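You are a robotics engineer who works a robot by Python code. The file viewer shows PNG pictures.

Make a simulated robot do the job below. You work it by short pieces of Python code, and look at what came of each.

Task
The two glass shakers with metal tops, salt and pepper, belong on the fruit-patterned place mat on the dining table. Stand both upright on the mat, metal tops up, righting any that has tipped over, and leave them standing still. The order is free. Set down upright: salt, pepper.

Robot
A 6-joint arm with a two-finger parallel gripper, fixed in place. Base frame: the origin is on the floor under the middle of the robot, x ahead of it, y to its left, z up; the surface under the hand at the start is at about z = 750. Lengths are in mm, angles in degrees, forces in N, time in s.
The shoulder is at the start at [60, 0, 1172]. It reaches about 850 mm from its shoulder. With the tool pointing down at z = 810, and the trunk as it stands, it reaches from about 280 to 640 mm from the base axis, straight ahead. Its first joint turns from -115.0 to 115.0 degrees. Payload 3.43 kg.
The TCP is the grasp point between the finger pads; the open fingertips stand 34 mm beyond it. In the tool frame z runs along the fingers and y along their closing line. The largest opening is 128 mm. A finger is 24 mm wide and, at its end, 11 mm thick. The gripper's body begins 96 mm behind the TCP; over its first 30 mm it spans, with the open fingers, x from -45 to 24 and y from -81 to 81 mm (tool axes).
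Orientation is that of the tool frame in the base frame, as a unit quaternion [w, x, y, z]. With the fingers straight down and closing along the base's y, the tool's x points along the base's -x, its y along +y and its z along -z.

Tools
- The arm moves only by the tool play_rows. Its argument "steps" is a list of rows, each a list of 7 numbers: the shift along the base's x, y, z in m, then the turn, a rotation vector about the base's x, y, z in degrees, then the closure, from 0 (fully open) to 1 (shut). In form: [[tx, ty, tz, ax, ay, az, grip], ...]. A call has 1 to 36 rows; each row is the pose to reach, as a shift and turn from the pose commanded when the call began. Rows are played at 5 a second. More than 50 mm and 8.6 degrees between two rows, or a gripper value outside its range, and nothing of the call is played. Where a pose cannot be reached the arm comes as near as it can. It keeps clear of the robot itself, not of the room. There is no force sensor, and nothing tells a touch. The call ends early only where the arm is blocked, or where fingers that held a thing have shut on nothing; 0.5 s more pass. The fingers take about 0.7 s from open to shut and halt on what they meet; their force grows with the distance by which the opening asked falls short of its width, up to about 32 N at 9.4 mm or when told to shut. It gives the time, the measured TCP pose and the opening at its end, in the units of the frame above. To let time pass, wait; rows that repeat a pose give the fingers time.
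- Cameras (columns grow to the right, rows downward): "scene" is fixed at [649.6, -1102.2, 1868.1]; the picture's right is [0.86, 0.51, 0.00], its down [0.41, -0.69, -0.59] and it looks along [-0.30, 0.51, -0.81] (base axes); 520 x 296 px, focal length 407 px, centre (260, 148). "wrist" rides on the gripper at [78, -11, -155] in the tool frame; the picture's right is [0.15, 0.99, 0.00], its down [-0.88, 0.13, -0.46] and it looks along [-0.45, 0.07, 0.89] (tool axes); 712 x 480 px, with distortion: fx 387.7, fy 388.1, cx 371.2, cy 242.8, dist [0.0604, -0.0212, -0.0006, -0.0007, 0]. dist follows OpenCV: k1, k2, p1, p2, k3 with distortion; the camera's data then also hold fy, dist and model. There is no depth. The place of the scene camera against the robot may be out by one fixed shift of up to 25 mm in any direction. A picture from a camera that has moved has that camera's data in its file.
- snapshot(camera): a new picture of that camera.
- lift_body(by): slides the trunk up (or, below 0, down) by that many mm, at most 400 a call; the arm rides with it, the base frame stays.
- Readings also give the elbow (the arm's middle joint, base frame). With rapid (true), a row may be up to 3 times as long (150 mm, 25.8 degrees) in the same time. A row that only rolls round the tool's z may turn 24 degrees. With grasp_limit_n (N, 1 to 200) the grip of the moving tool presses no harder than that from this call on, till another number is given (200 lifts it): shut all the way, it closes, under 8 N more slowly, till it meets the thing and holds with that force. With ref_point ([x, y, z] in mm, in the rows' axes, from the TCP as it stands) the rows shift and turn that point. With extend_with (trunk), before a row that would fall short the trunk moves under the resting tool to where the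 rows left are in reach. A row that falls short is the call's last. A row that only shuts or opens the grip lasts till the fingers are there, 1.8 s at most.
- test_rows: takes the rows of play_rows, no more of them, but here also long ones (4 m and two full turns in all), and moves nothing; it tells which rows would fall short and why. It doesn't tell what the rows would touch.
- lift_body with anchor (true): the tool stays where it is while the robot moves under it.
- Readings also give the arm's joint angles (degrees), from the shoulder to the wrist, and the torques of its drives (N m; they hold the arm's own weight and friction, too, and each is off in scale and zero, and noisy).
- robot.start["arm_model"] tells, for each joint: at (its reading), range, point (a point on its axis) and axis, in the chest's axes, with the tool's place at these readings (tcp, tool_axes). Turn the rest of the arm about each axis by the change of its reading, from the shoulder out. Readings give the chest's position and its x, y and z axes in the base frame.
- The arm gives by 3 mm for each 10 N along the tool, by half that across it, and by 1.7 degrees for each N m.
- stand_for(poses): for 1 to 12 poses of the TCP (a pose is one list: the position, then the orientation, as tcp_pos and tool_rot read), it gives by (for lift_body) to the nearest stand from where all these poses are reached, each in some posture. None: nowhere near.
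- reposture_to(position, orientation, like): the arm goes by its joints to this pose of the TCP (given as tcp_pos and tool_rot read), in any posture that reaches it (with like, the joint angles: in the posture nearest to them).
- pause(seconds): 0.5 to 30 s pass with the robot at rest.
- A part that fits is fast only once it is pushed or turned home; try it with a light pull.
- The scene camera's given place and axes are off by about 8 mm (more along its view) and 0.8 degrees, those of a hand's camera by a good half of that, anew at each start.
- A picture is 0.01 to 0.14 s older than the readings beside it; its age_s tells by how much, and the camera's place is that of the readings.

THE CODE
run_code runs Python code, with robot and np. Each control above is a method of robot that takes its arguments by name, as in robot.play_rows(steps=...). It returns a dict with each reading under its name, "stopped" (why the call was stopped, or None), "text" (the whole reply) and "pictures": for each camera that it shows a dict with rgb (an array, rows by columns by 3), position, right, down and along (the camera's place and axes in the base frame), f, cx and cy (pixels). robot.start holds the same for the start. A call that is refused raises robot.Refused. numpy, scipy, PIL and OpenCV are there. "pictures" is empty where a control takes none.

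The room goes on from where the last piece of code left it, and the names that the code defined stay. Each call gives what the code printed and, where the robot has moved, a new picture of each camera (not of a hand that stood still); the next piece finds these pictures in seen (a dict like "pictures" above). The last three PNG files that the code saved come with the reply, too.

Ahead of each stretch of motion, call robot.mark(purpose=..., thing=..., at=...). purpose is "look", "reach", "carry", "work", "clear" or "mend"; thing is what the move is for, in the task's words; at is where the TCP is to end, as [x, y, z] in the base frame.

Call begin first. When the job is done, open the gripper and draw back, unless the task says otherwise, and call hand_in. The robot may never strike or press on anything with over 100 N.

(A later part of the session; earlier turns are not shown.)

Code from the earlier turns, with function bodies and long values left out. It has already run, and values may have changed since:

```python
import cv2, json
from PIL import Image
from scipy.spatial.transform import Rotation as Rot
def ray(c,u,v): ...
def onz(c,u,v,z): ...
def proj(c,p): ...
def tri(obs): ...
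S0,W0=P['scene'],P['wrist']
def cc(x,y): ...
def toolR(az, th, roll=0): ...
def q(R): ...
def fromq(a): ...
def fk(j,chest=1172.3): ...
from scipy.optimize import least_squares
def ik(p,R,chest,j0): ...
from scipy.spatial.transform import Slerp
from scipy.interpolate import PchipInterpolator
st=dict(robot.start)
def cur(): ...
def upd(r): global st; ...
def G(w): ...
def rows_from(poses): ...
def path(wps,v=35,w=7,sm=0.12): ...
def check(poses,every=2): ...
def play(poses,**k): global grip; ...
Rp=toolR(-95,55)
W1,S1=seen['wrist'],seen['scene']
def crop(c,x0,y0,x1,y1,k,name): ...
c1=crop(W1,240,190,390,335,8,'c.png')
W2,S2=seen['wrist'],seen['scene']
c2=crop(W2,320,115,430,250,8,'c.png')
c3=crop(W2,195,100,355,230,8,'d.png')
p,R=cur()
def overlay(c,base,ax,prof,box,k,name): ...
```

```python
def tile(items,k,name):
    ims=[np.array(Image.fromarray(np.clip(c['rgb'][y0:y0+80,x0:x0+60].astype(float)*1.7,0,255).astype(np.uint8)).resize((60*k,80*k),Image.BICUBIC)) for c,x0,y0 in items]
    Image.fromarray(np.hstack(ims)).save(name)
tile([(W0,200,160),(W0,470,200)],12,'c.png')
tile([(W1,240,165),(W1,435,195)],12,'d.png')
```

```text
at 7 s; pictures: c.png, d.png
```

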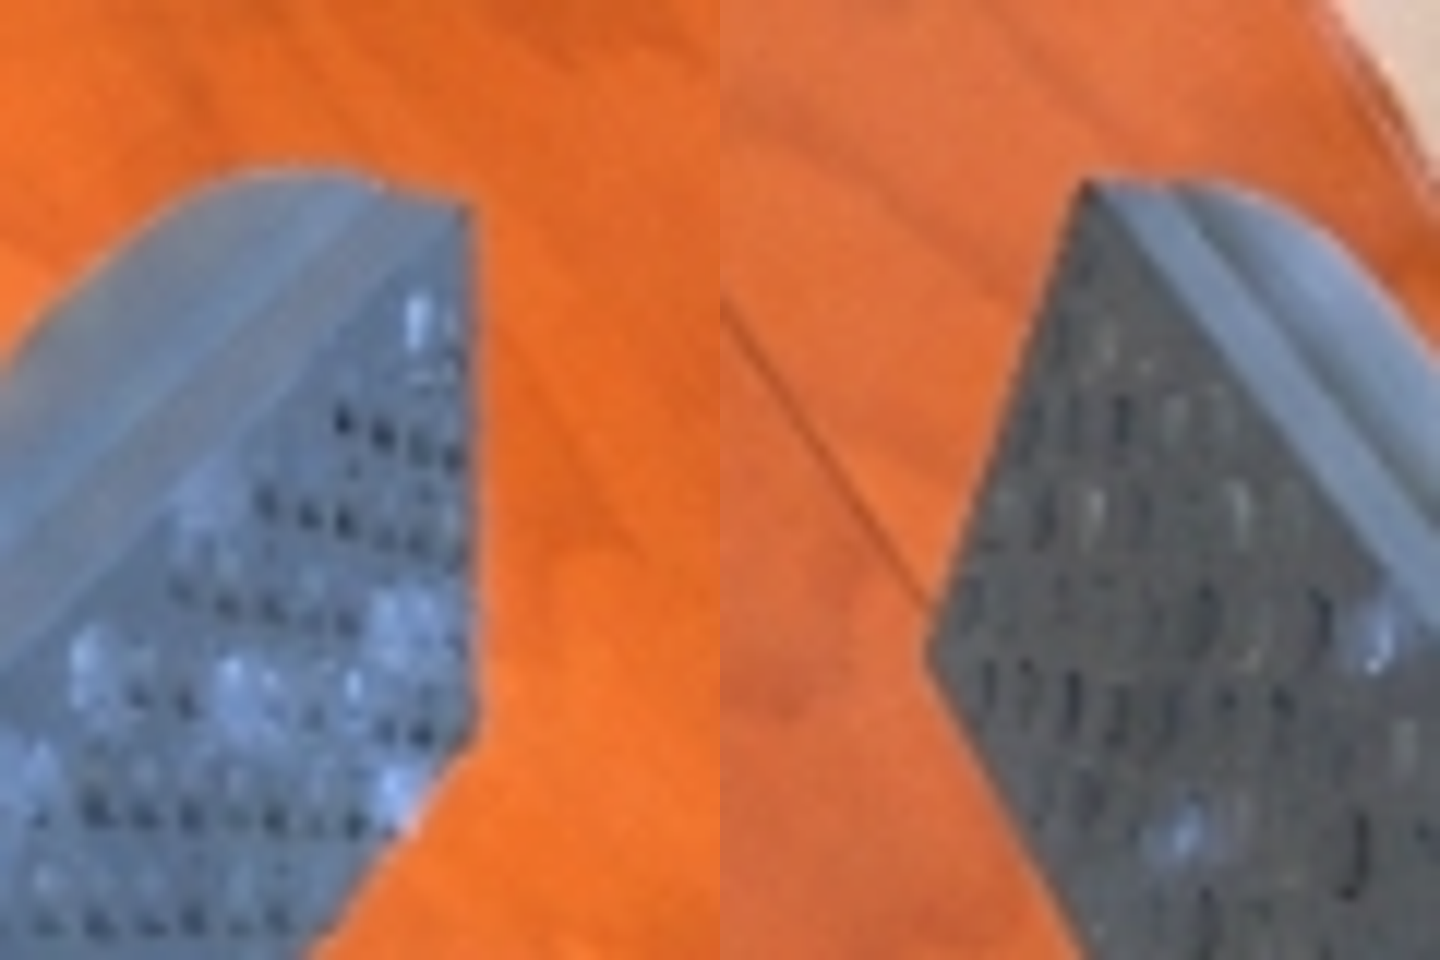

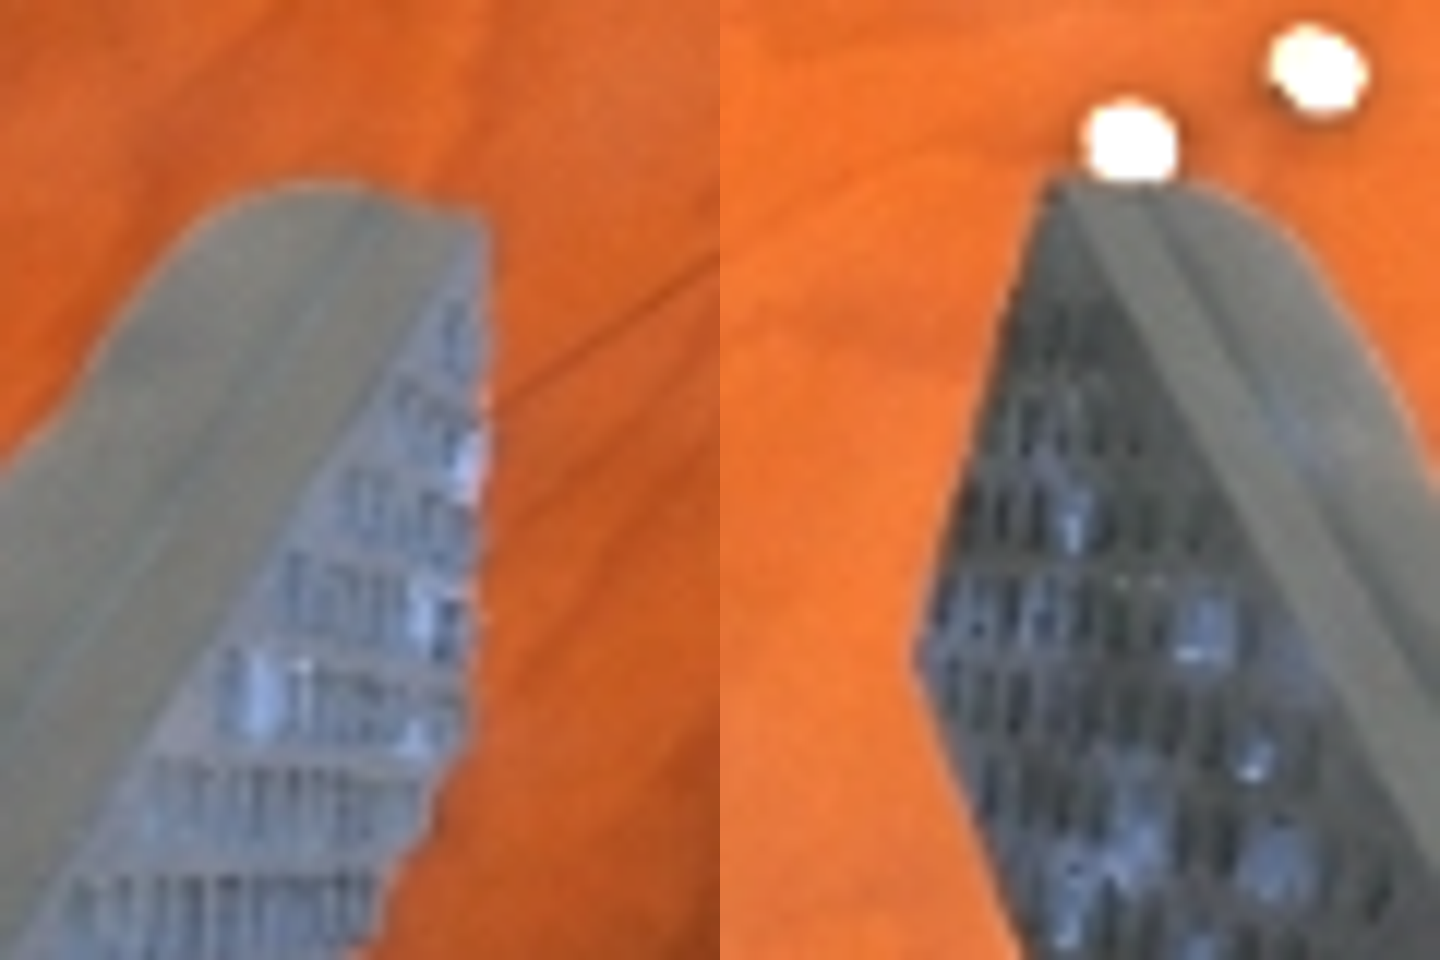

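```python
def t_(x0,y0,x,y): return np.array([x0+x/12-.5,y0+y/12-.5])
obs=[(127.9,12,-1,t_(200,160,474,205)),(127.9,-12,-1,t_(200,160,480,742)),(127.9,12,1,t_(470,200,1082-720,178)),(127.9,-12,1,t_(470,200,922-720,660)),
     (88.9,12,-1,t_(240,165,490,215)),(88.9,-12,-1,t_(240,165,470,748)),(88.9,12,1,t_(435,195,1046-720,178)),(88.9,-12,1,t_(435,195,910-720,662))]
p,R=cur()
CT=dict(W2);CT['position']=R.inv().apply(W2['position']-p)
for k in('right','down','along'):CT[k]=R.inv().apply(W2[k])
print(CT['position'])
R0=fromq(robot.start['tool_rot']);print(R0.inv().apply(W0['position']-np.array(robot.start['tcp_pos'])))
def f(x): return np.concatenate([proj(CT,np.array([xx*x[4],s*(w/2+x[3]),34])+x[:3])-uv for w,xx,s,uv in obs])
r=least_squares(f,[0,0,0,0,1]);print(np.round(r.x,2).tolist(),r.fun)
prof=[(0,19.5),(6,17),(52,16),(66,16.5),(78,16.5),(88,2)]
a=np.array([np.cos(np.radians(72)),np.sin(np.radians(72)),-.02]);sb=np.array([307.8,-724.7,772])-52*a
overlay(W2,[[212.4,-705.3,753],sb],[[0,0,1],a],prof,(195,100,425,250),6,'c.png')
overlay(W1,[[212.4,-705.3,753],sb],[[0,0,1],a],prof,(245,235,375,335),10,'d.png')
```

```text
[  77.6  -11.6 -155.7]
[  78.   -11.7 -152.9]
[0.13, -1.01, -8.65, 0.63, 0.98] [-0.   0.7 -0.   0.4  0.  -0.7  0.2 -0.3 -0.   0.8 -0.1  0.1 -0.  -0.9
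  0.1 -0.2]
at 7 s; pictures: c.png, d.png
```

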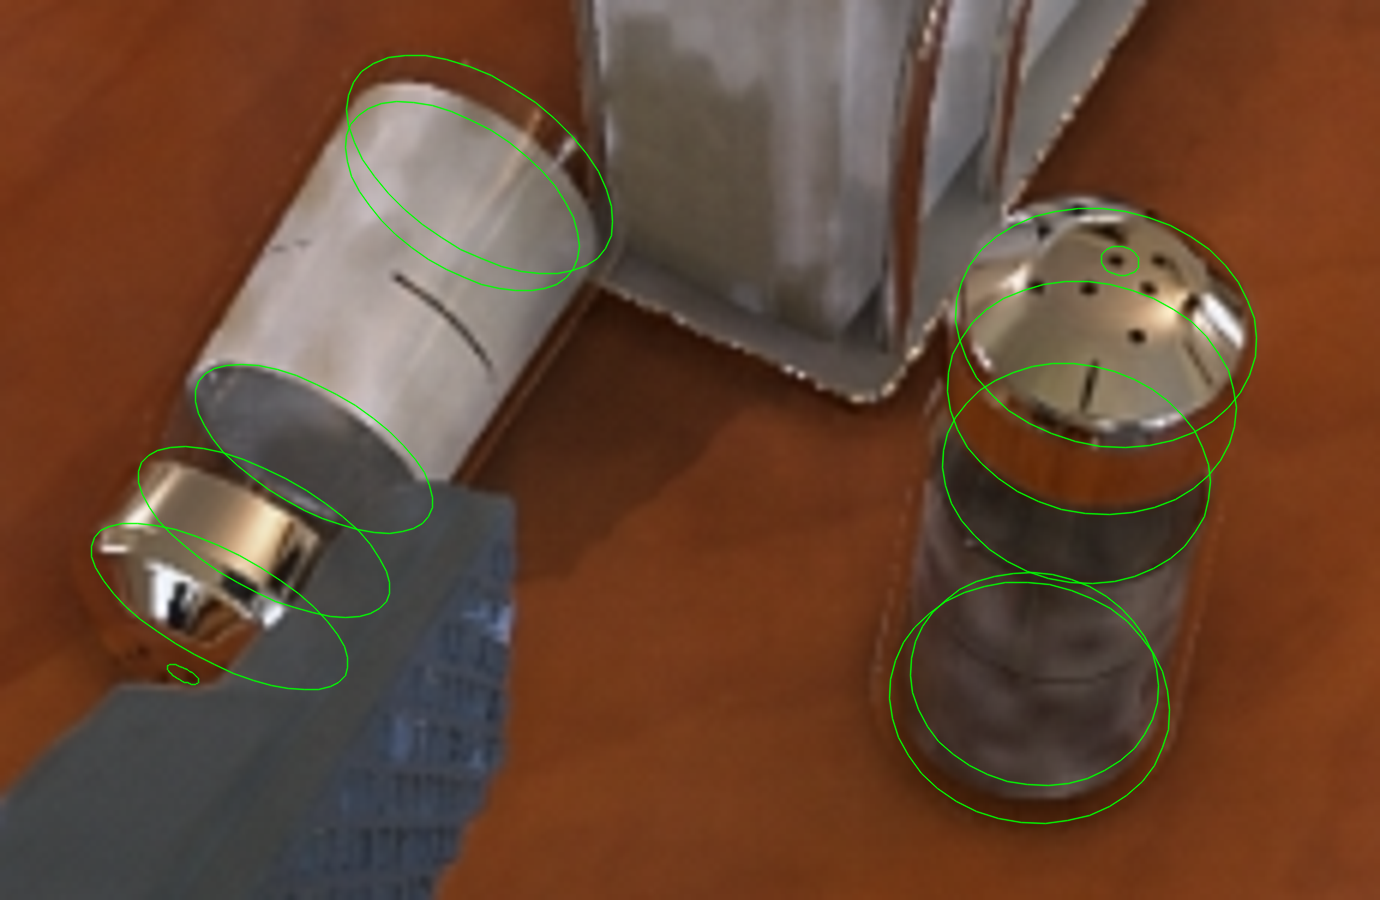

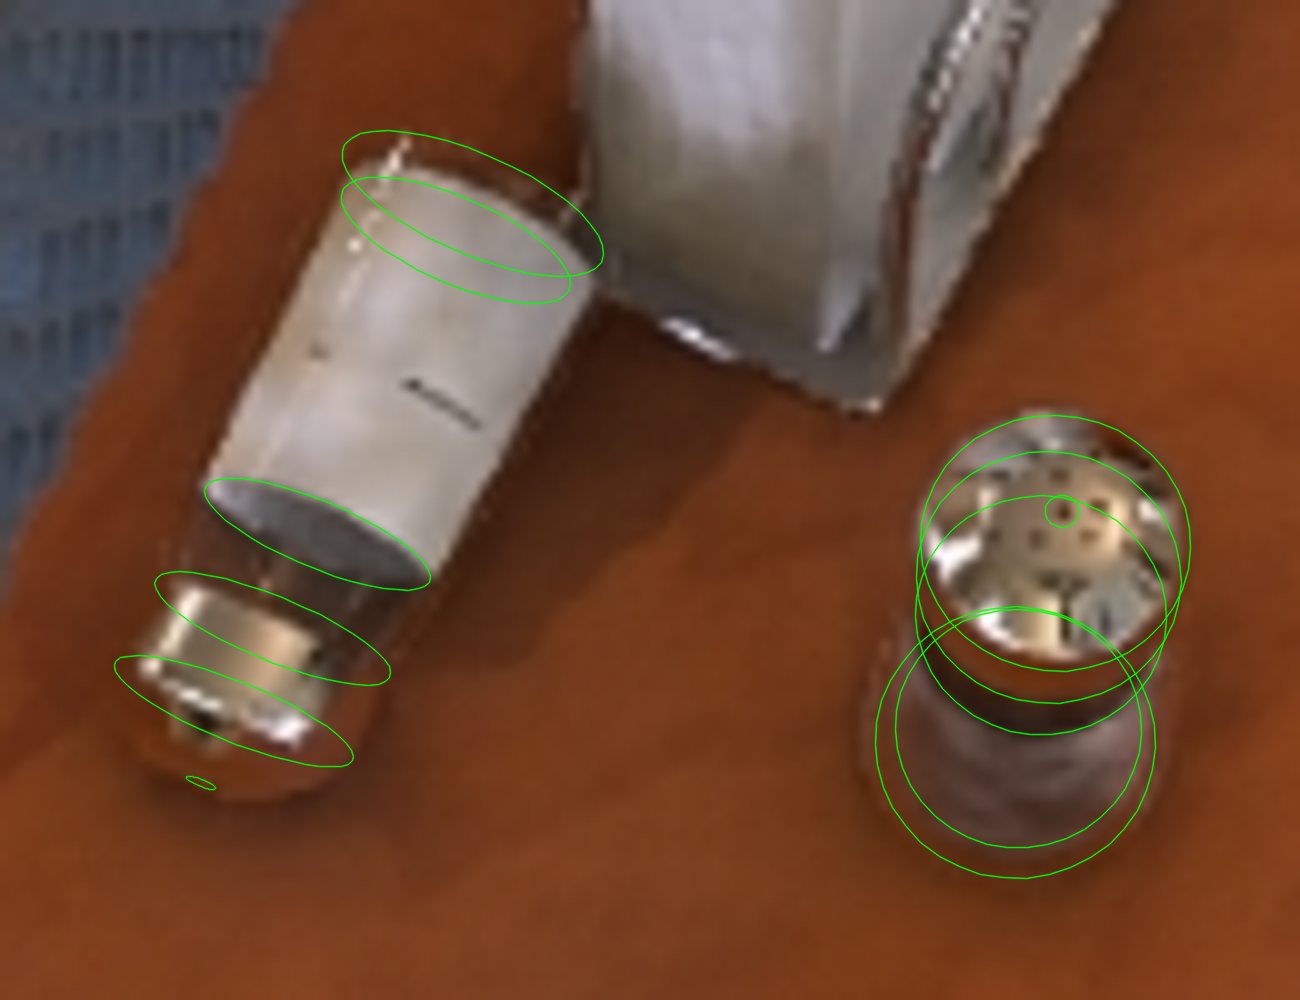

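```python
def fix(c,R):
    d=dict(c);d['position']=c['position']+R.apply([0,1,7]);return d
W1c,W2c=fix(W1,Rp),fix(W2,Rp)
pep=tri([(W1c,*c1(892,770)),(W2c,*c2(487,228))])[0];print(pep)
tp=Rp.apply([0,0,1])
gp=np.array([pep[0]+.3,pep[1],797])-10*tp
ps=path([(gp,Rp,G(70))],v=28)
check(ps)
robot.mark(purpose='reach',thing='pepper shaker',at=gp.tolist())
play(ps);
```

```text
[ 211.  -710.9  836.8]
0 [ 222.  -627.5  865.7] [ 66.9  32.8   0.   91.9 -81.   23.  -82.6] 0.0
2 [ 216.8 -666.6  833. ] [ 69.3  41.9   0.   82.7 -81.4  21.1 -83.6] 0.0
4 [ 212.6 -697.9  806.8] [ 70.9  49.7   0.   73.6 -78.3  20.  -88. ] 0.0
5 [ 212.  -702.8  802.7] [ 71.2  51.    0.   72.  -77.5  19.8 -89. ] 0.0
every row is in reach
{'t': 8.9, 'tcp_pos': [211.1, -703.8, 802.8], 'tool_rot': [-0.342, -0.6, 0.653, -0.311], 'gripper_width': 70.5, 'joint angles': [71.1, 51.3, 0.0, 71.6, -77.5, 20.0, -89.3], 'chest position': [-0.9, 0.8, 923.1]}
at 9 s; pictures: scene, wrist
```

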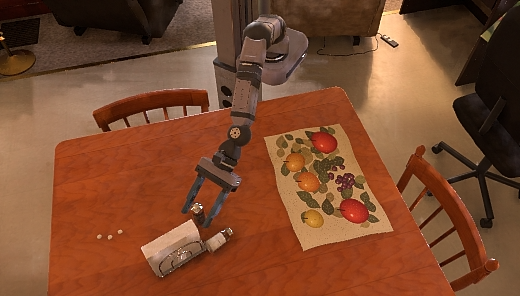

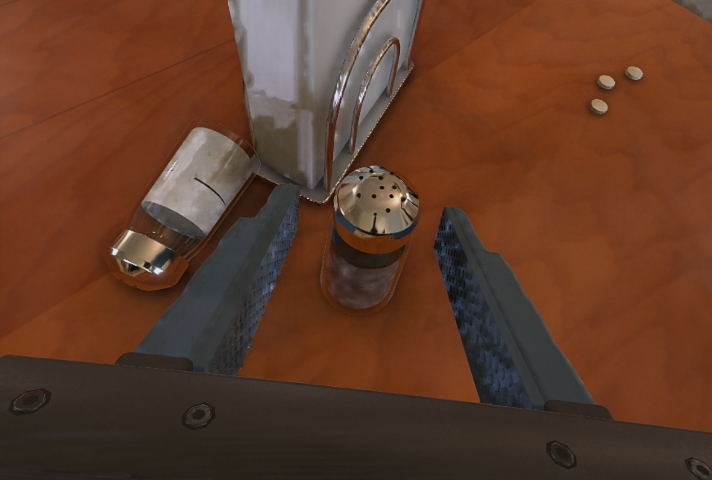

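```python
W3=seen['wrist'];W3c=fix(W3,Rp);p,R=cur()
t3=tri([(W1c,*c1(892,770)),(W2c,*c2(487,228)),(W3c,381,187.3)]);print(t3)
off=R.inv().apply(np.array([*t3[0][:2],797])-p);print(off)
if abs(off[1])<4:
    robot.mark(purpose='reach',thing='pepper shaker',at=p.tolist())
    upd(robot.play_rows(steps=[[0,0,0,0,0,0,1]],grasp_limit_n=25));grip=1.0
```

```text
(array([ 210.9, -711. ,  836. ]), [0.4, 0.7, 0.7])
[-0.6 -0.4  9.2]
{'t': 10.3, 'tcp_pos': [211.3, -703.7, 802.9], 'tool_rot': [-0.342, -0.601, 0.652, -0.311], 'gripper_width': 37.8, 'joint angles': [71.1, 51.3, 0.0, 71.6, -77.6, 20.0, -89.2], 'chest position': [-0.9, 0.8, 923.1]}
at 10 s; pictures: scene, wrist
```

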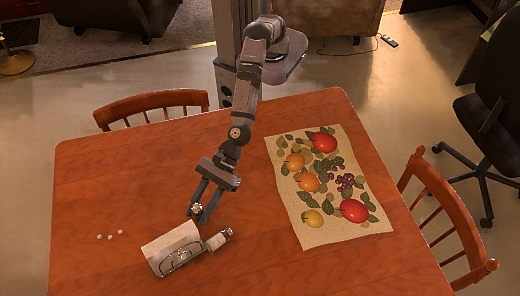

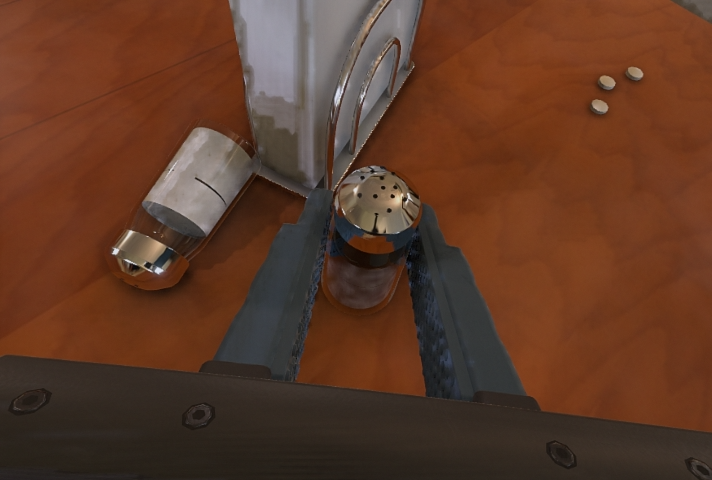

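```python
W4=seen['wrist'];pg,Rg=cur()
Rq=Rot.from_euler('z',25,degrees=True)*Rg
pl=np.array([500,-422,pg[2]])
ps=path([([228,-675,860],Rot.from_euler('z',2,degrees=True)*Rg,1),([470,-450,868],Rot.from_euler('z',23,degrees=True)*Rg,1),(pl+[0,0,25],Rq,1)],v=38)
check(ps)
print(proj(S0,[502,-430,750]),proj(S0,[410,-350,750]))
```

```text
0 [ 214.9 -696.4  823.1] [ 70.8  47.9   0.   73.8 -74.2  20.  -93. ] 0.0
2 [ 238.6 -661.   861.4] [ 68.   38.9   0.   82.4 -73.   19.9 -94.5] 0.0
4 [ 284.7 -613.1  864.6] [ 62.4  33.1   0.   91.8 -82.8  19.9 -83.5] 0.0
6 [ 345.4 -558.5  866.6] [ 54.1  29.2   0.   98.  -87.1  22.7 -76.6] 0.0
8 [ 408.9 -503.8  867.7] [ 44.9  27.6   0.  100.3 -86.5  26.2 -74.2] 0.0
10 [ 463.5 -456.   868. ] [ 37.2  27.7   0.  100.2 -84.8  28.6 -74. ] 0.0
12 [ 495.5 -426.2  835.9] [ 32.4  31.7   0.  100.5 -91.2  30.3 -65. ] 0.0
13 [ 500.  -422.   827.9] [ 31.7  32.8   0.  100.5 -92.7  30.6 -62.9] 0.0
every row is in reach
[328.3 190.6] [313.4 160.5]
at 10 s; pictures: scene, wrist
```

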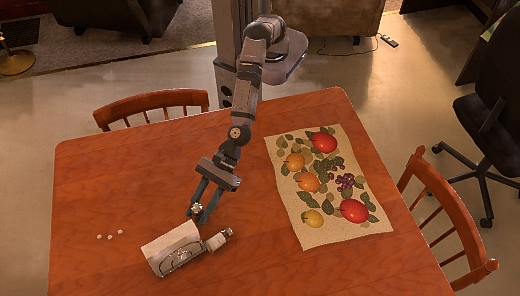

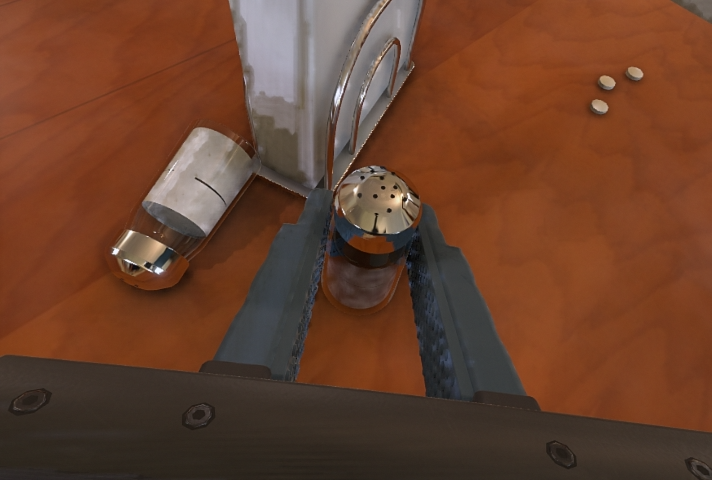

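```python
robot.mark(purpose='carry',thing='pepper shaker',at=(pl+[0,0,1]).tolist())
play(ps);
```

```text
t: 12.4
tcp_pos: [351.4, -554.4, 867.4]
tool_rot: [0.304, 0.671, -0.579, 0.349]
gripper_width: 0.0
joint angles: [53.4, 29.0, 0.0, 98.2, -86.8, 23.0, -76.5]
joint torques: [-0.21, -14.37, 0.63, -5.51, -0.46, 0.51, -0.12]
elbow: [162.7, -141.7, 1165.5]
joints allow a turn about the tool's z of: [250.0, -90.0]
trunk travel left (down, up): [-603.0, 387.0]
chest position: [-0.7, 1.0, 923.1]
chest axes: [[1.0, 0.0, -0.0002], [0.0, 1.0, -0.0002], [0.0002, 0.0002, 1.0]]
stopped in row 8: the held thing left the tool; the commanded pose is now the measured one
at 12 s; pictures: scene, wrist
```

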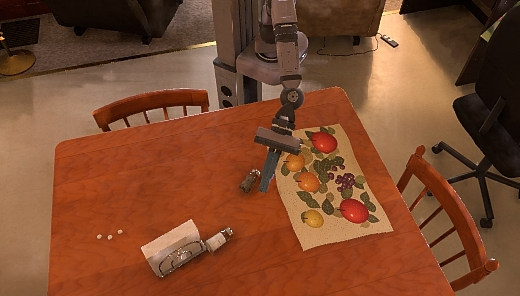

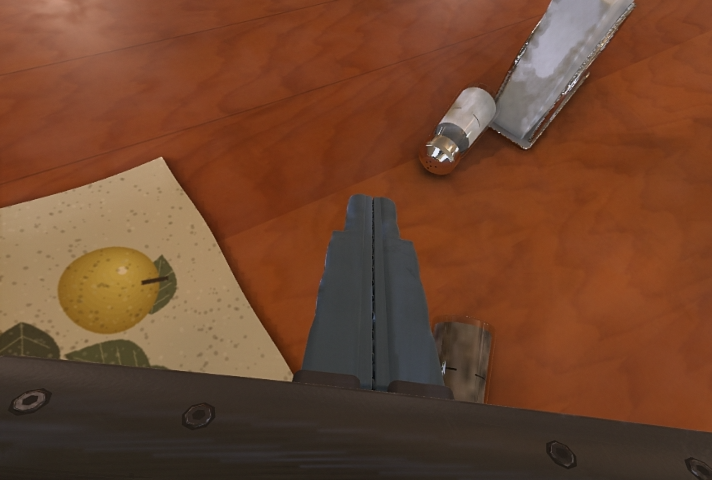

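```python
W5,S5=seen['wrist'],seen['scene']
r=robot.snapshot(camera='scene');S6=r['pictures']['scene'];print(r['text'])
r=robot.snapshot(camera='wrist');W6=r['pictures']['wrist']
Image.fromarray(np.hstack([S5['rgb'][150:260,190:300],S6['rgb'][150:260,190:300]])).resize((1540,770),Image.BICUBIC).save('c.png')
Image.fromarray(np.hstack([W5['rgb'][280:420,400:560],W6['rgb'][280:420,400:560]])).resize((1600,700),Image.BICUBIC).save('d.png')
Image.fromarray(np.clip(np.hstack([W3['rgb'][150:390,280:470],W4['rgb'][150:390,280:470]])*1.6,0,255).astype(np.uint8)).resize((1520,960),Image.BICUBIC).save('e.png')
```

```text
taken
at 12 s; pictures: c.png, d.png, e.png
```

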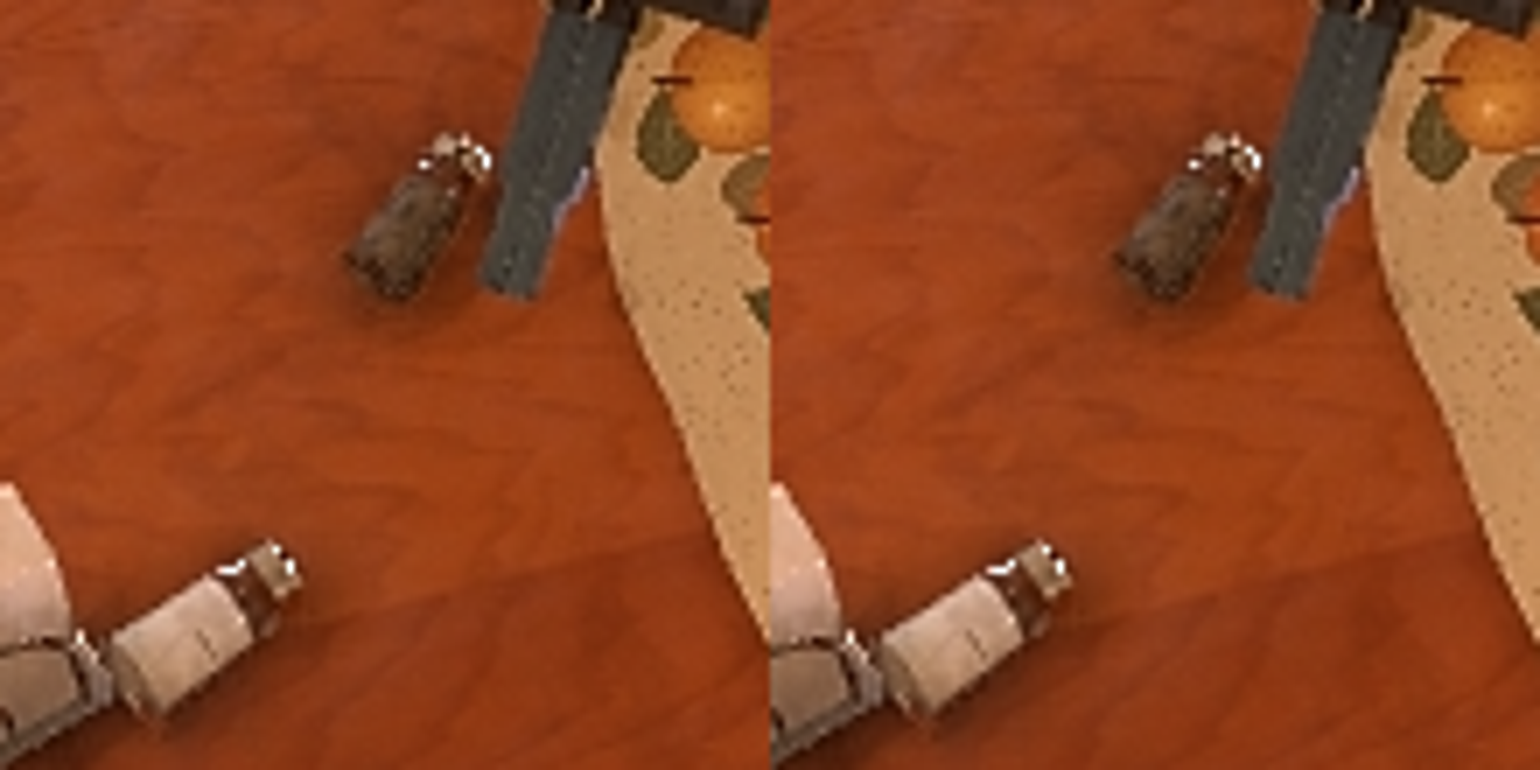

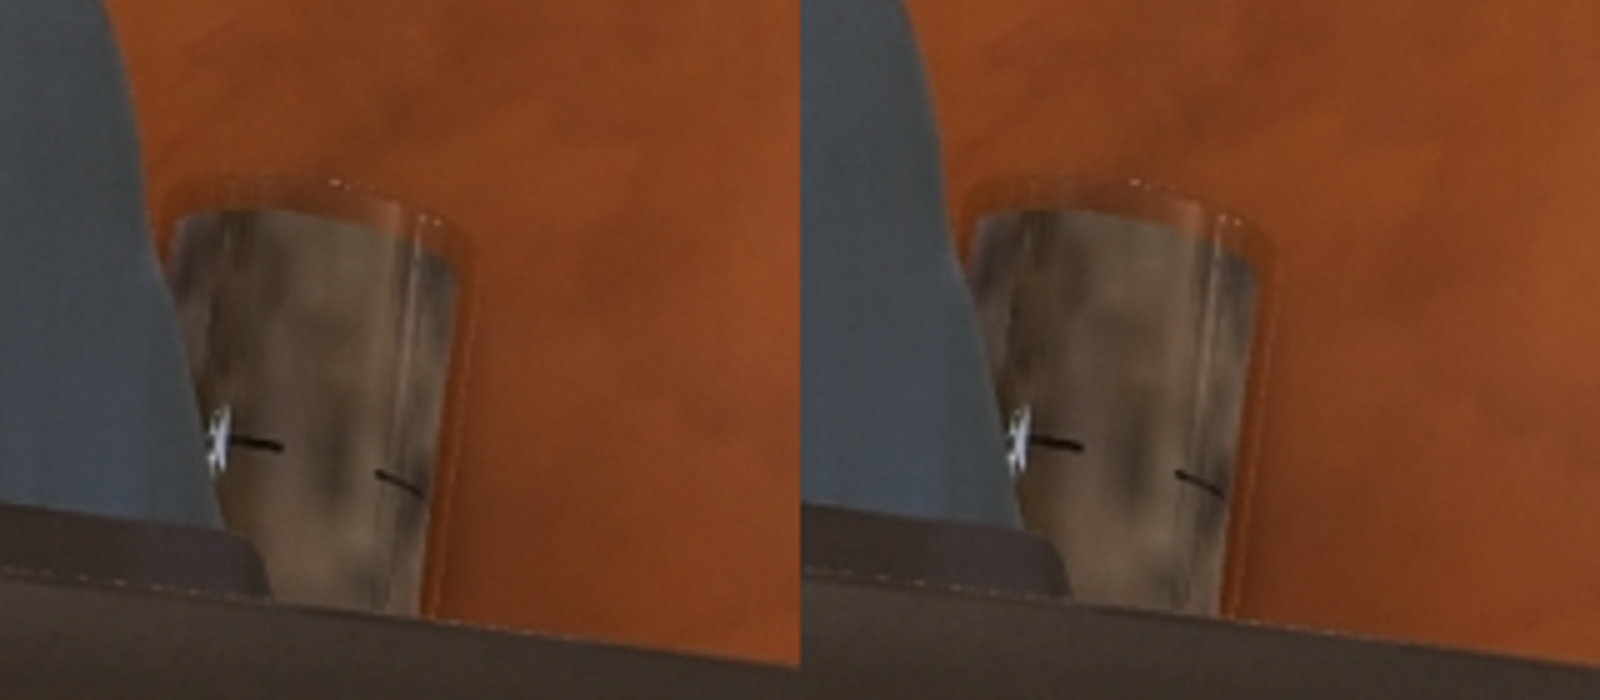

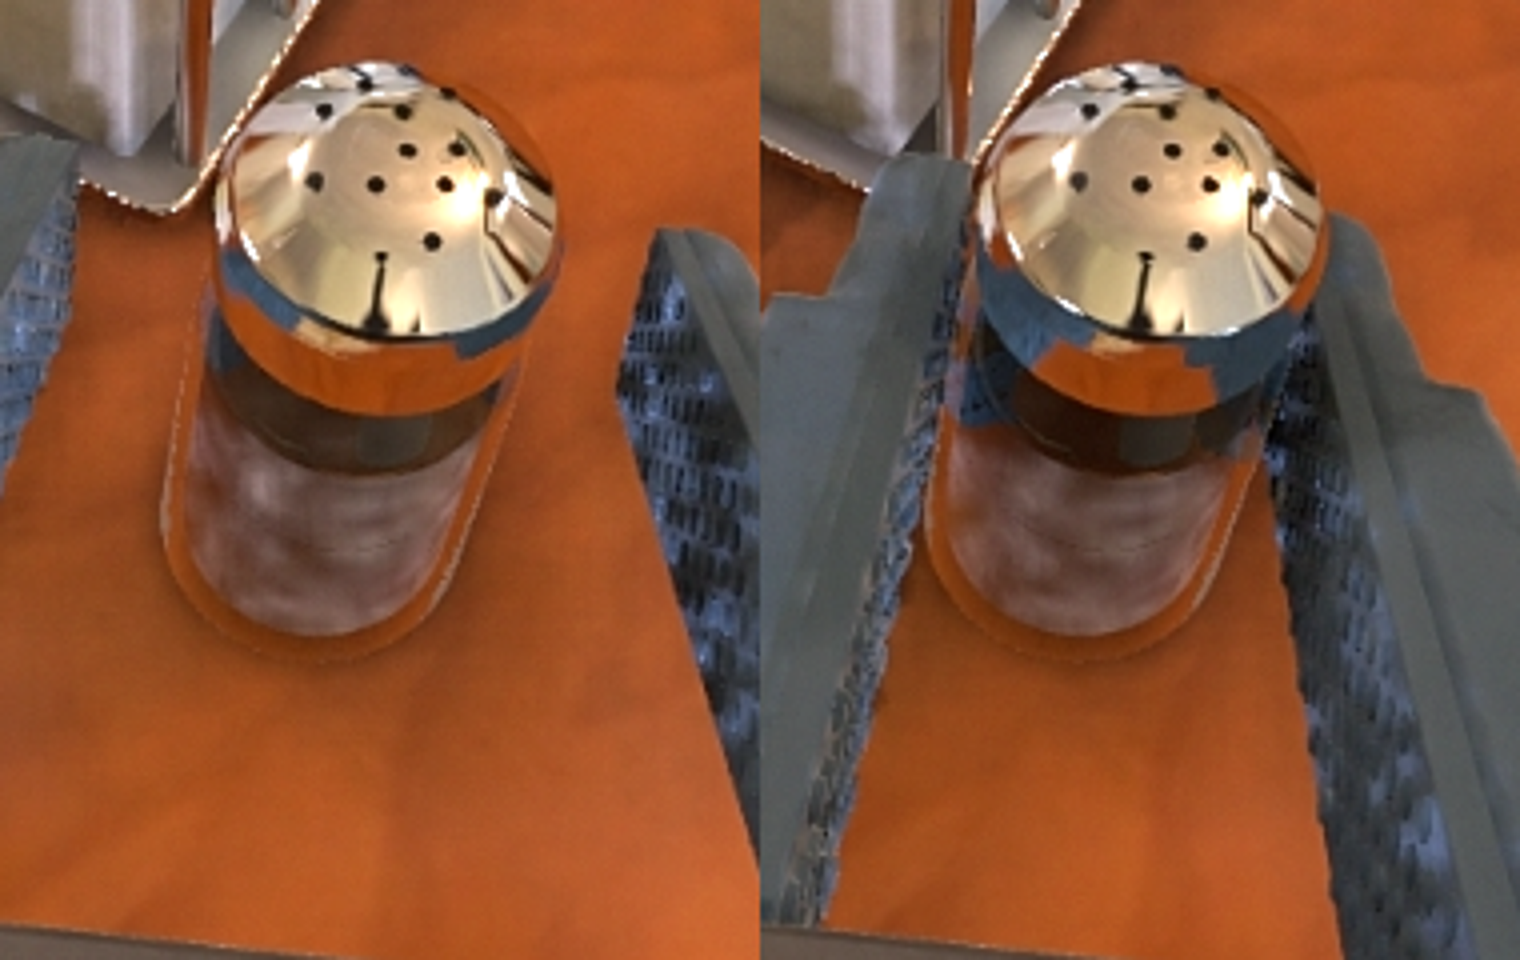

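```python
p5,R5=cur();W5c=fix(W5,R5)
c4=crop(W3,95,105,275,305,6,'e.png')
def cs(x,y): return 190+x/7-.5,150+y/7-.5
print('pep scene foot',onz(S5,*cs(378,272),771),'cap',onz(S5,*cs(462,145),767))
print('salt scene foot',onz(S5,*cs(130,682),771),'cap',onz(S5,*cs(288,560),767))
def cw(x,y): return 400+x/5-.5,280+y/5-.5
print('pep fill foot',onz(W5c,*cw(172,228),771),onz(W5c,*cw(460,272),771),'side',onz(W5c,*cw(420,610),769))
prof=[(0,20.5),(2,21.5),(6,18.7),(54,16.3),(54,19),(68,16),(79,16),(88,2)]
def axis(az,el=-2.7): return np.array([np.cos(np.radians(az))*np.cos(np.radians(el)),np.sin(np.radians(az))*np.cos(np.radians(el)),np.sin(np.radians(el))])
fe=tri([(W1c,*c1(295,785)),(W2c,*c3(415,595)),(W3c,174,220.5)]);print(fe)
sa=axis(69);sb=fe[0]-54*sa;print(sb)
overlay(W3c,[[210.9,-711,749],sb],[[0,0,1],sa],prof,(95,105,435,325),4,'c.png')
```

```text
pep scene foot [ 273.8 -570.3  771. ] cap [ 269.8 -491.2  767. ]
salt scene foot [ 289.5 -784.7  771. ] cap [ 314.1 -705.7  767. ]
pep fill foot [ 296.7 -560.4  771. ] [ 258.4 -565.   771. ] side [ 259.4 -522.7  769. ]
(array([ 306.4, -730.4,  768.3]), [0.4, 0.6, 0.8])
[ 287.  -780.8  770.9]
at 12 s; pictures: e.png, c.png
```

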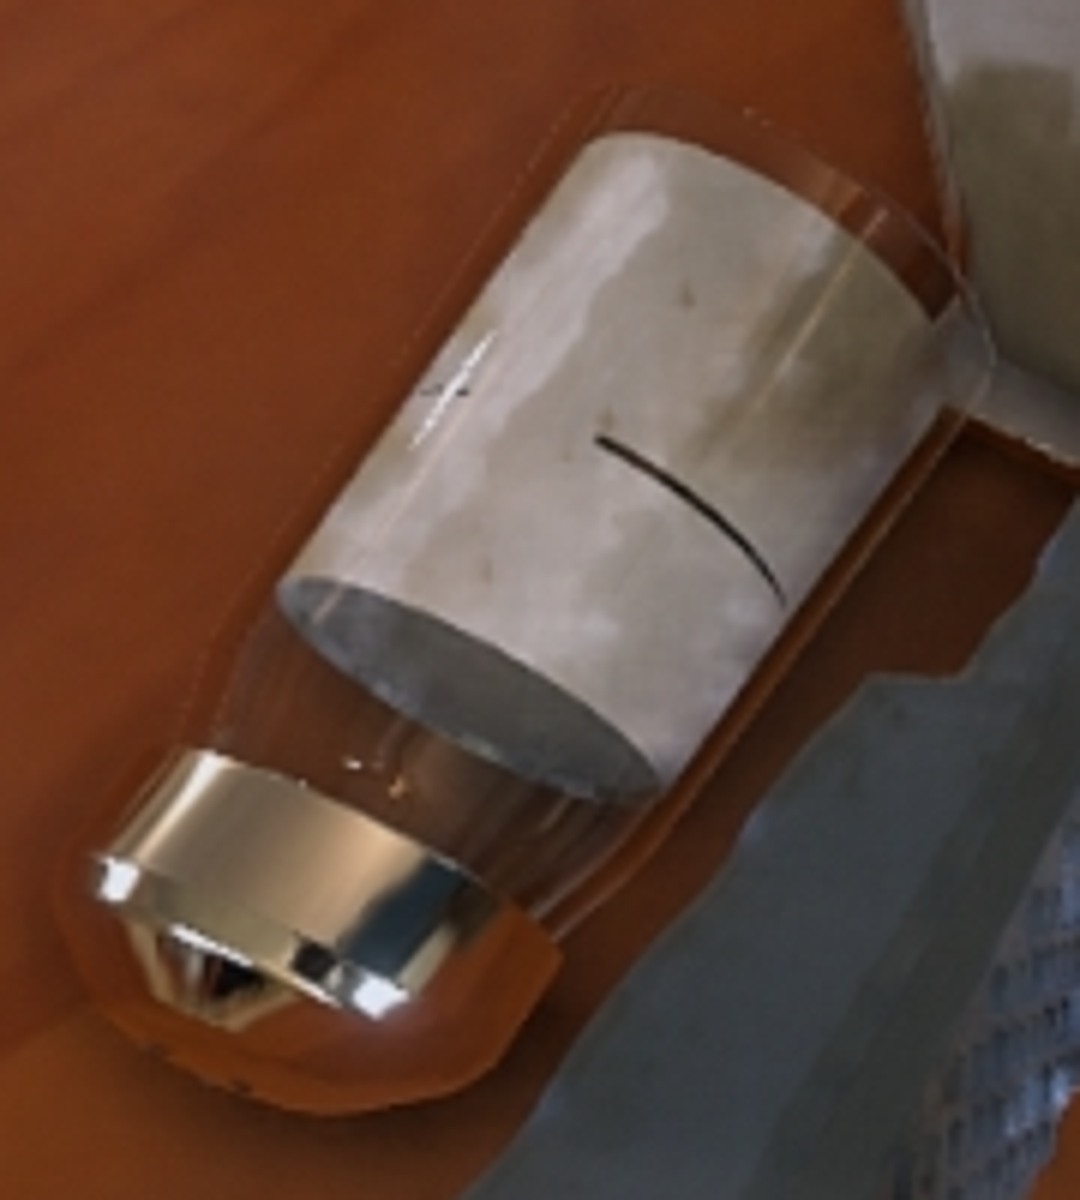

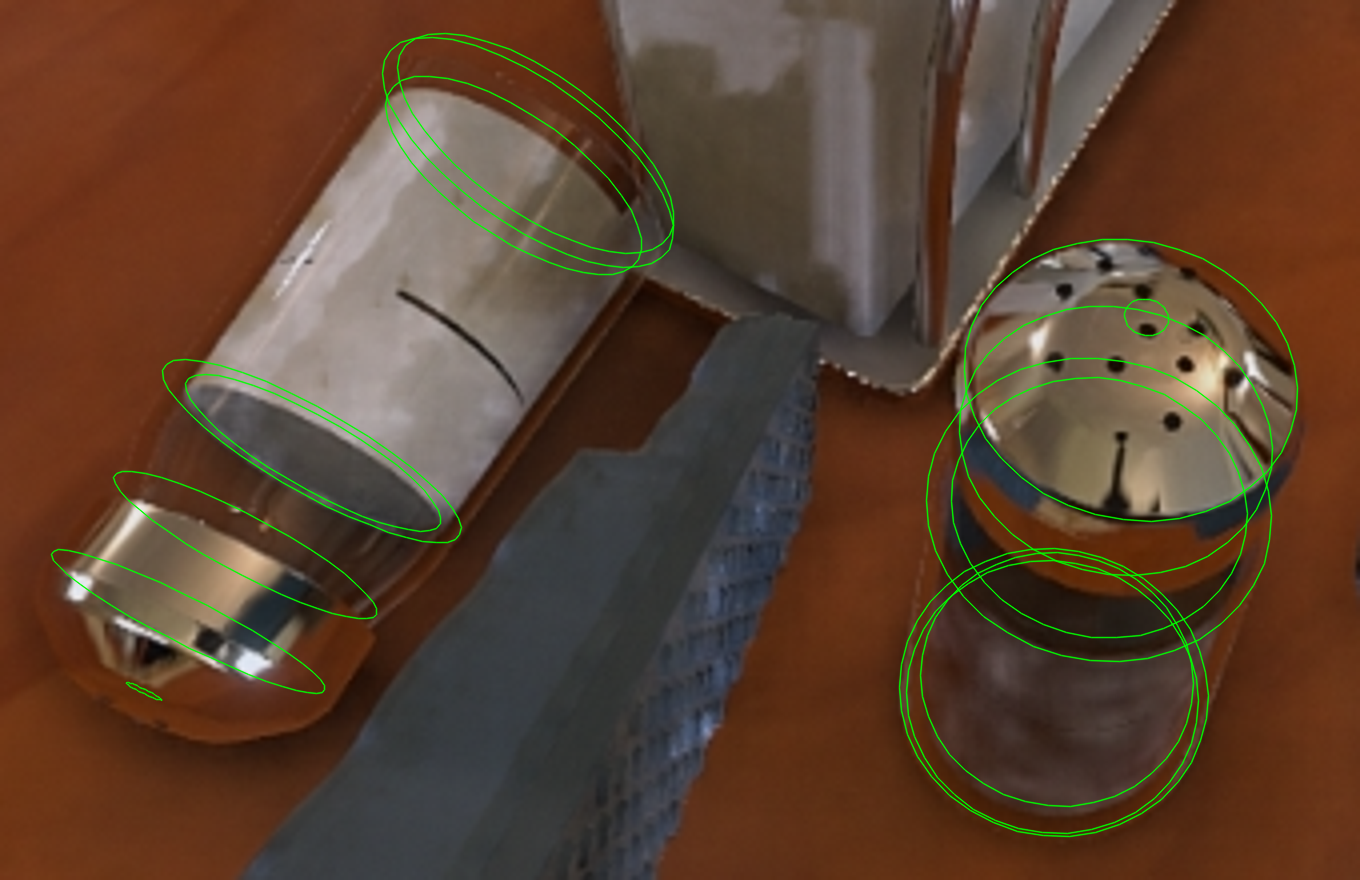

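```python
grip=1.0
pb=np.array([277.5,-567,771]);pa=axis(94)
def grasp_lying(b,a,th,h=24,clr=5,daz=0):
    az=np.degrees(np.arctan2(-a[1],-a[0]))+daz;R=toolR(az,th)
    tip=b+h*a;tip[2]=750+clr+12*np.sin(np.radians(th))
    return tip-34*R.apply([0,0,1]),R
gp,Rg=grasp_lying(pb,pa,60)
pre=gp+[-2,30,55]
allp=path([(pre,Rg,G(72)),(gp,Rg,G(72)),(gp+[0,0,35],Rg,1),([436,-300,840],toolR(-110,-32.7),1)],v=45,w=7.5)
print(len(allp));check(allp)
```

```text
20
0 [ 327.1 -528.9  865.9] [ 53.3  23.8   0.  107.7 -98.6  24.3 -63.4] 0.0
2 [ 272.  -483.8  839.4] [  53.8   18.7    0.   126.1 -123.9   33.6  -33.6] 0.0
4 [ 273.8 -513.7  799.7] [  56.2   28.4    0.   120.8 -132.2   35.5  -25.9] 0.0
6 [ 276.2 -510.6  823.8] [ 57.5  22.7   0.  113.8 -94.6  21.7 -62.2] 0.0
8 [ 285.8 -497.8  829.9] [  58.4   22.8    0.   103.1  -37.3   26.7 -115.6] 0.0
10 [ 302.8 -475.5  834.4] [  58.7   25.9    0.    91.4  -13.2   43.2 -134. ] 0.0
12 [ 326.8 -443.8  837.3] [  58.4   30.9    0.    79.8   -1.4   60.2 -137.7] 0.0
14 [ 357.7 -403.1  839. ] [  57.3   36.7    0.    69.8    7.7   75.  -136. ] 0.0
16 [ 395.4 -353.5  839.8] [  55.2   42.2    0.    62.8   17.2   86.1 -131.3] 0.0
18 [ 430.2 -307.7  840. ] [  52.8   45.9    0.    60.1   25.7   91.8 -126.5] 0.0
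19 [ 436. -300.  840.] [  52.4   46.4    0.    59.9   27.2   92.4 -125.8] 0.0
every row is in reach
at 12 s; pictures: scene, wrist
```

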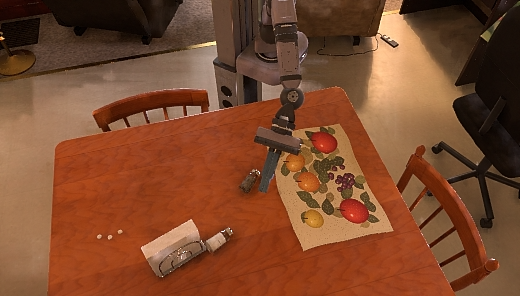

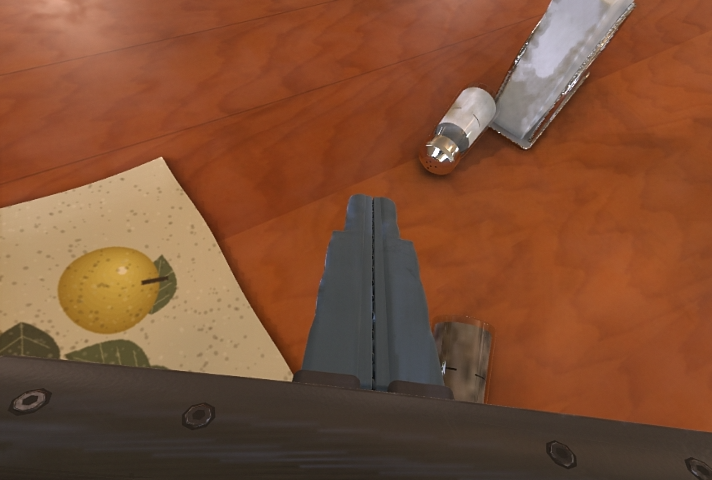

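```python
def path2(wps,v=32,w=6,jw=10):
    p0,R0=cur();W=[(p0,R0,grip)]+[(np.array(p,float),R,g) for p,R,g in wps]
    d=[0]
    for A,B in zip(W,W[1:]): d.append(d[-1]+max(np.linalg.norm(B[0]-A[0])/v,np.degrees((B[1]*A[1].inv()).magnitude())/w,.05))
    d=np.array(d);pi=PchipInterpolator(d,np.array([x[0] for x in W]));sl=Slerp(d,Rot.concatenate([x[1] for x in W]))
    xs=np.linspace(0,d[-1],50);xs[-1]=d[-1];j=np.array(st['joint angles']);j,_=ik(p0,R0,st['chest position'][2],j);c=[0]
    for a,b in zip(xs,xs[1:]):
        j2,e=ik(pi(b),sl(b),st['chest position'][2],j)
        c.append(c[-1]+max(np.linalg.norm(pi(b)-pi(a))/v,b-a,np.abs(j2-j).max()/jw));j=j2
    n=int(np.ceil(c[-1]))+2
    wt=np.ones(n);wt[0]=.35;wt[1]=.75;wt[-2]=.6;wt[-1]=.25
    s=np.minimum(np.interp(np.cumsum(wt)/wt.sum()*c[-1],c,xs),d[-1])
    return [(pi(x),sl(x),float(np.interp(x,d,[k[2] for k in W]))) for x in s]
ps=path2([(pre,Rg,G(72))])
robot.mark(purpose='mend',thing='pepper shaker',at=pre.tolist())
play(ps);
```

```text
{'t': 14.2, 'tcp_pos': [271.3, -482.5, 838.3], 'tool_rot': [0.342, 0.632, -0.591, 0.365], 'gripper_width': 71.9, 'joint angles': [53.7, 18.9, 0.0, 126.5, -124.7, 34.3, -32.5], 'chest position': [-0.9, 0.8, 923.1]}
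at 14 s; pictures: scene, wrist
```

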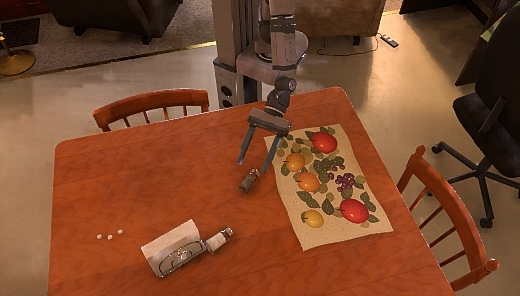

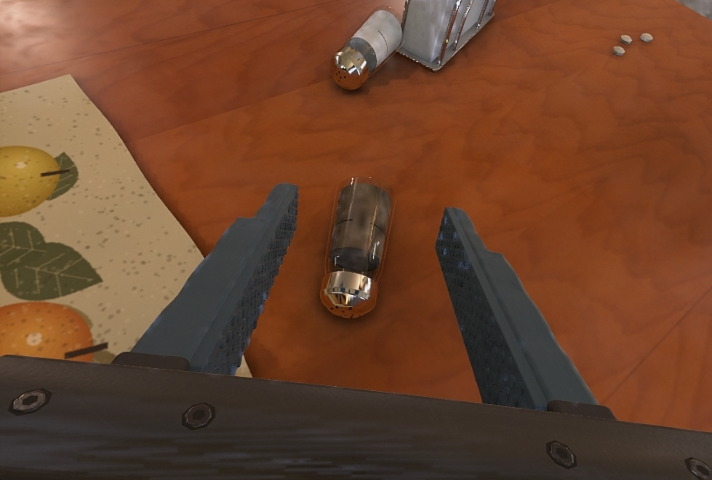

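```python
W7c=fix(seen['wrist'],cur()[1])
prof=[(0,20),(2,21.2),(6,18.5),(51,16.5),(56,18.7),(67,16.3),(77,16.3),(87,2)]
overlay(W7c,[pb],[pa],prof,(295,160,425,335),6,'c.png')
overlay(W5c,[pb],[pa],prof,(410,300,520,420),6,'d.png')
print('holder corner',tri([(W1c,*c1(740,688)),(W2c,340,166),(W3c,321.5,203),(W7c,434,70.5)]))
print('mat corner',tri([(W5c,162,156.5),(W7c,69.5,74)]))
```

```text
holder corner (array([ 233.9, -757.8,  752.3]), [1.3, 0.6, 1.0, 0.9])
mat corner (array([ 524.5, -642.3,  755.7]), [0.8, 0.8])
at 14 s; pictures: c.png, d.png
```

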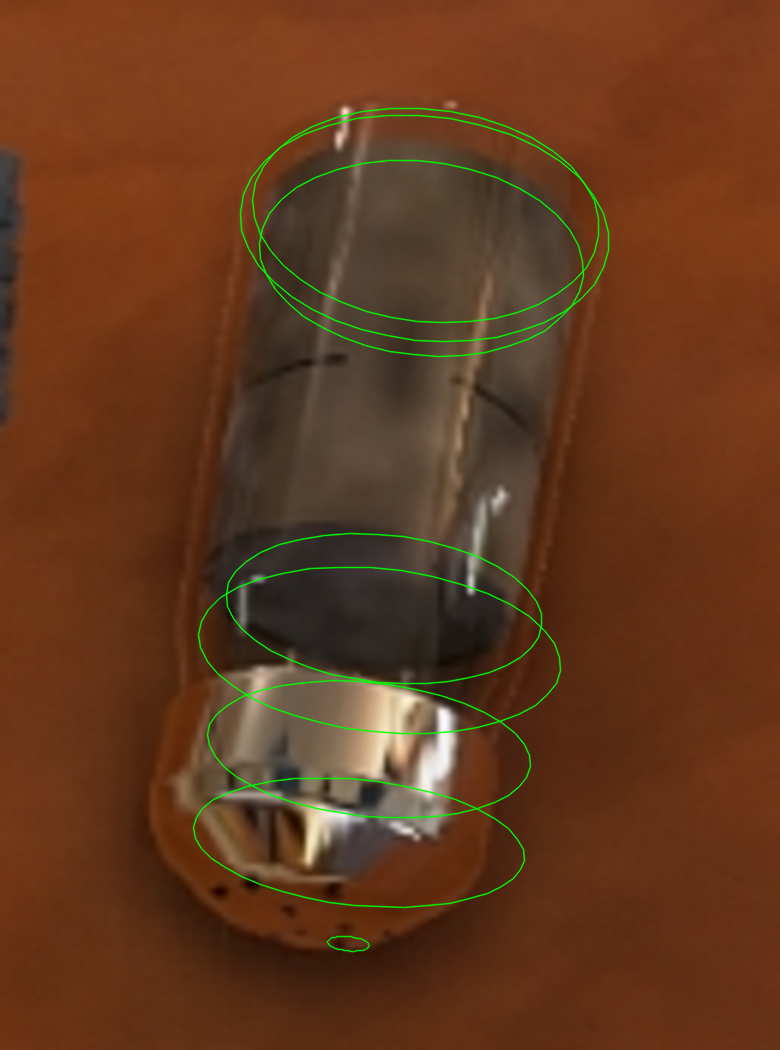

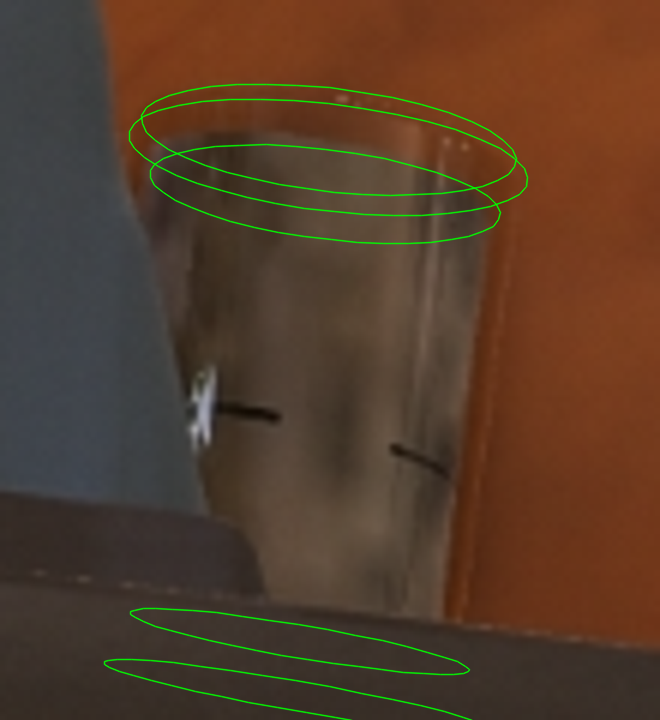

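```python
pb=np.array([277.8,-567,771]);pa=axis(91.5,-2)
gp,Rg=grasp_lying(pb,pa,60,h=21,clr=5)
print(gp)
ps=path2([(gp,Rg,G(72))],v=22)
robot.mark(purpose='mend',thing='pepper shaker',at=gp.tolist())
play(ps);
```

```text
[ 276.5 -516.6  782.4]
{'t': 15.7, 'tcp_pos': [276.5, -517.4, 780.8], 'tool_rot': [0.348, 0.622, -0.603, 0.358], 'gripper_width': 71.9, 'joint angles': [55.1, 32.4, 0.0, 118.5, -129.4, 37.8, -25.8], 'chest position': [-1.0, 0.9, 923.1]}
at 16 s; pictures: scene, wrist
```

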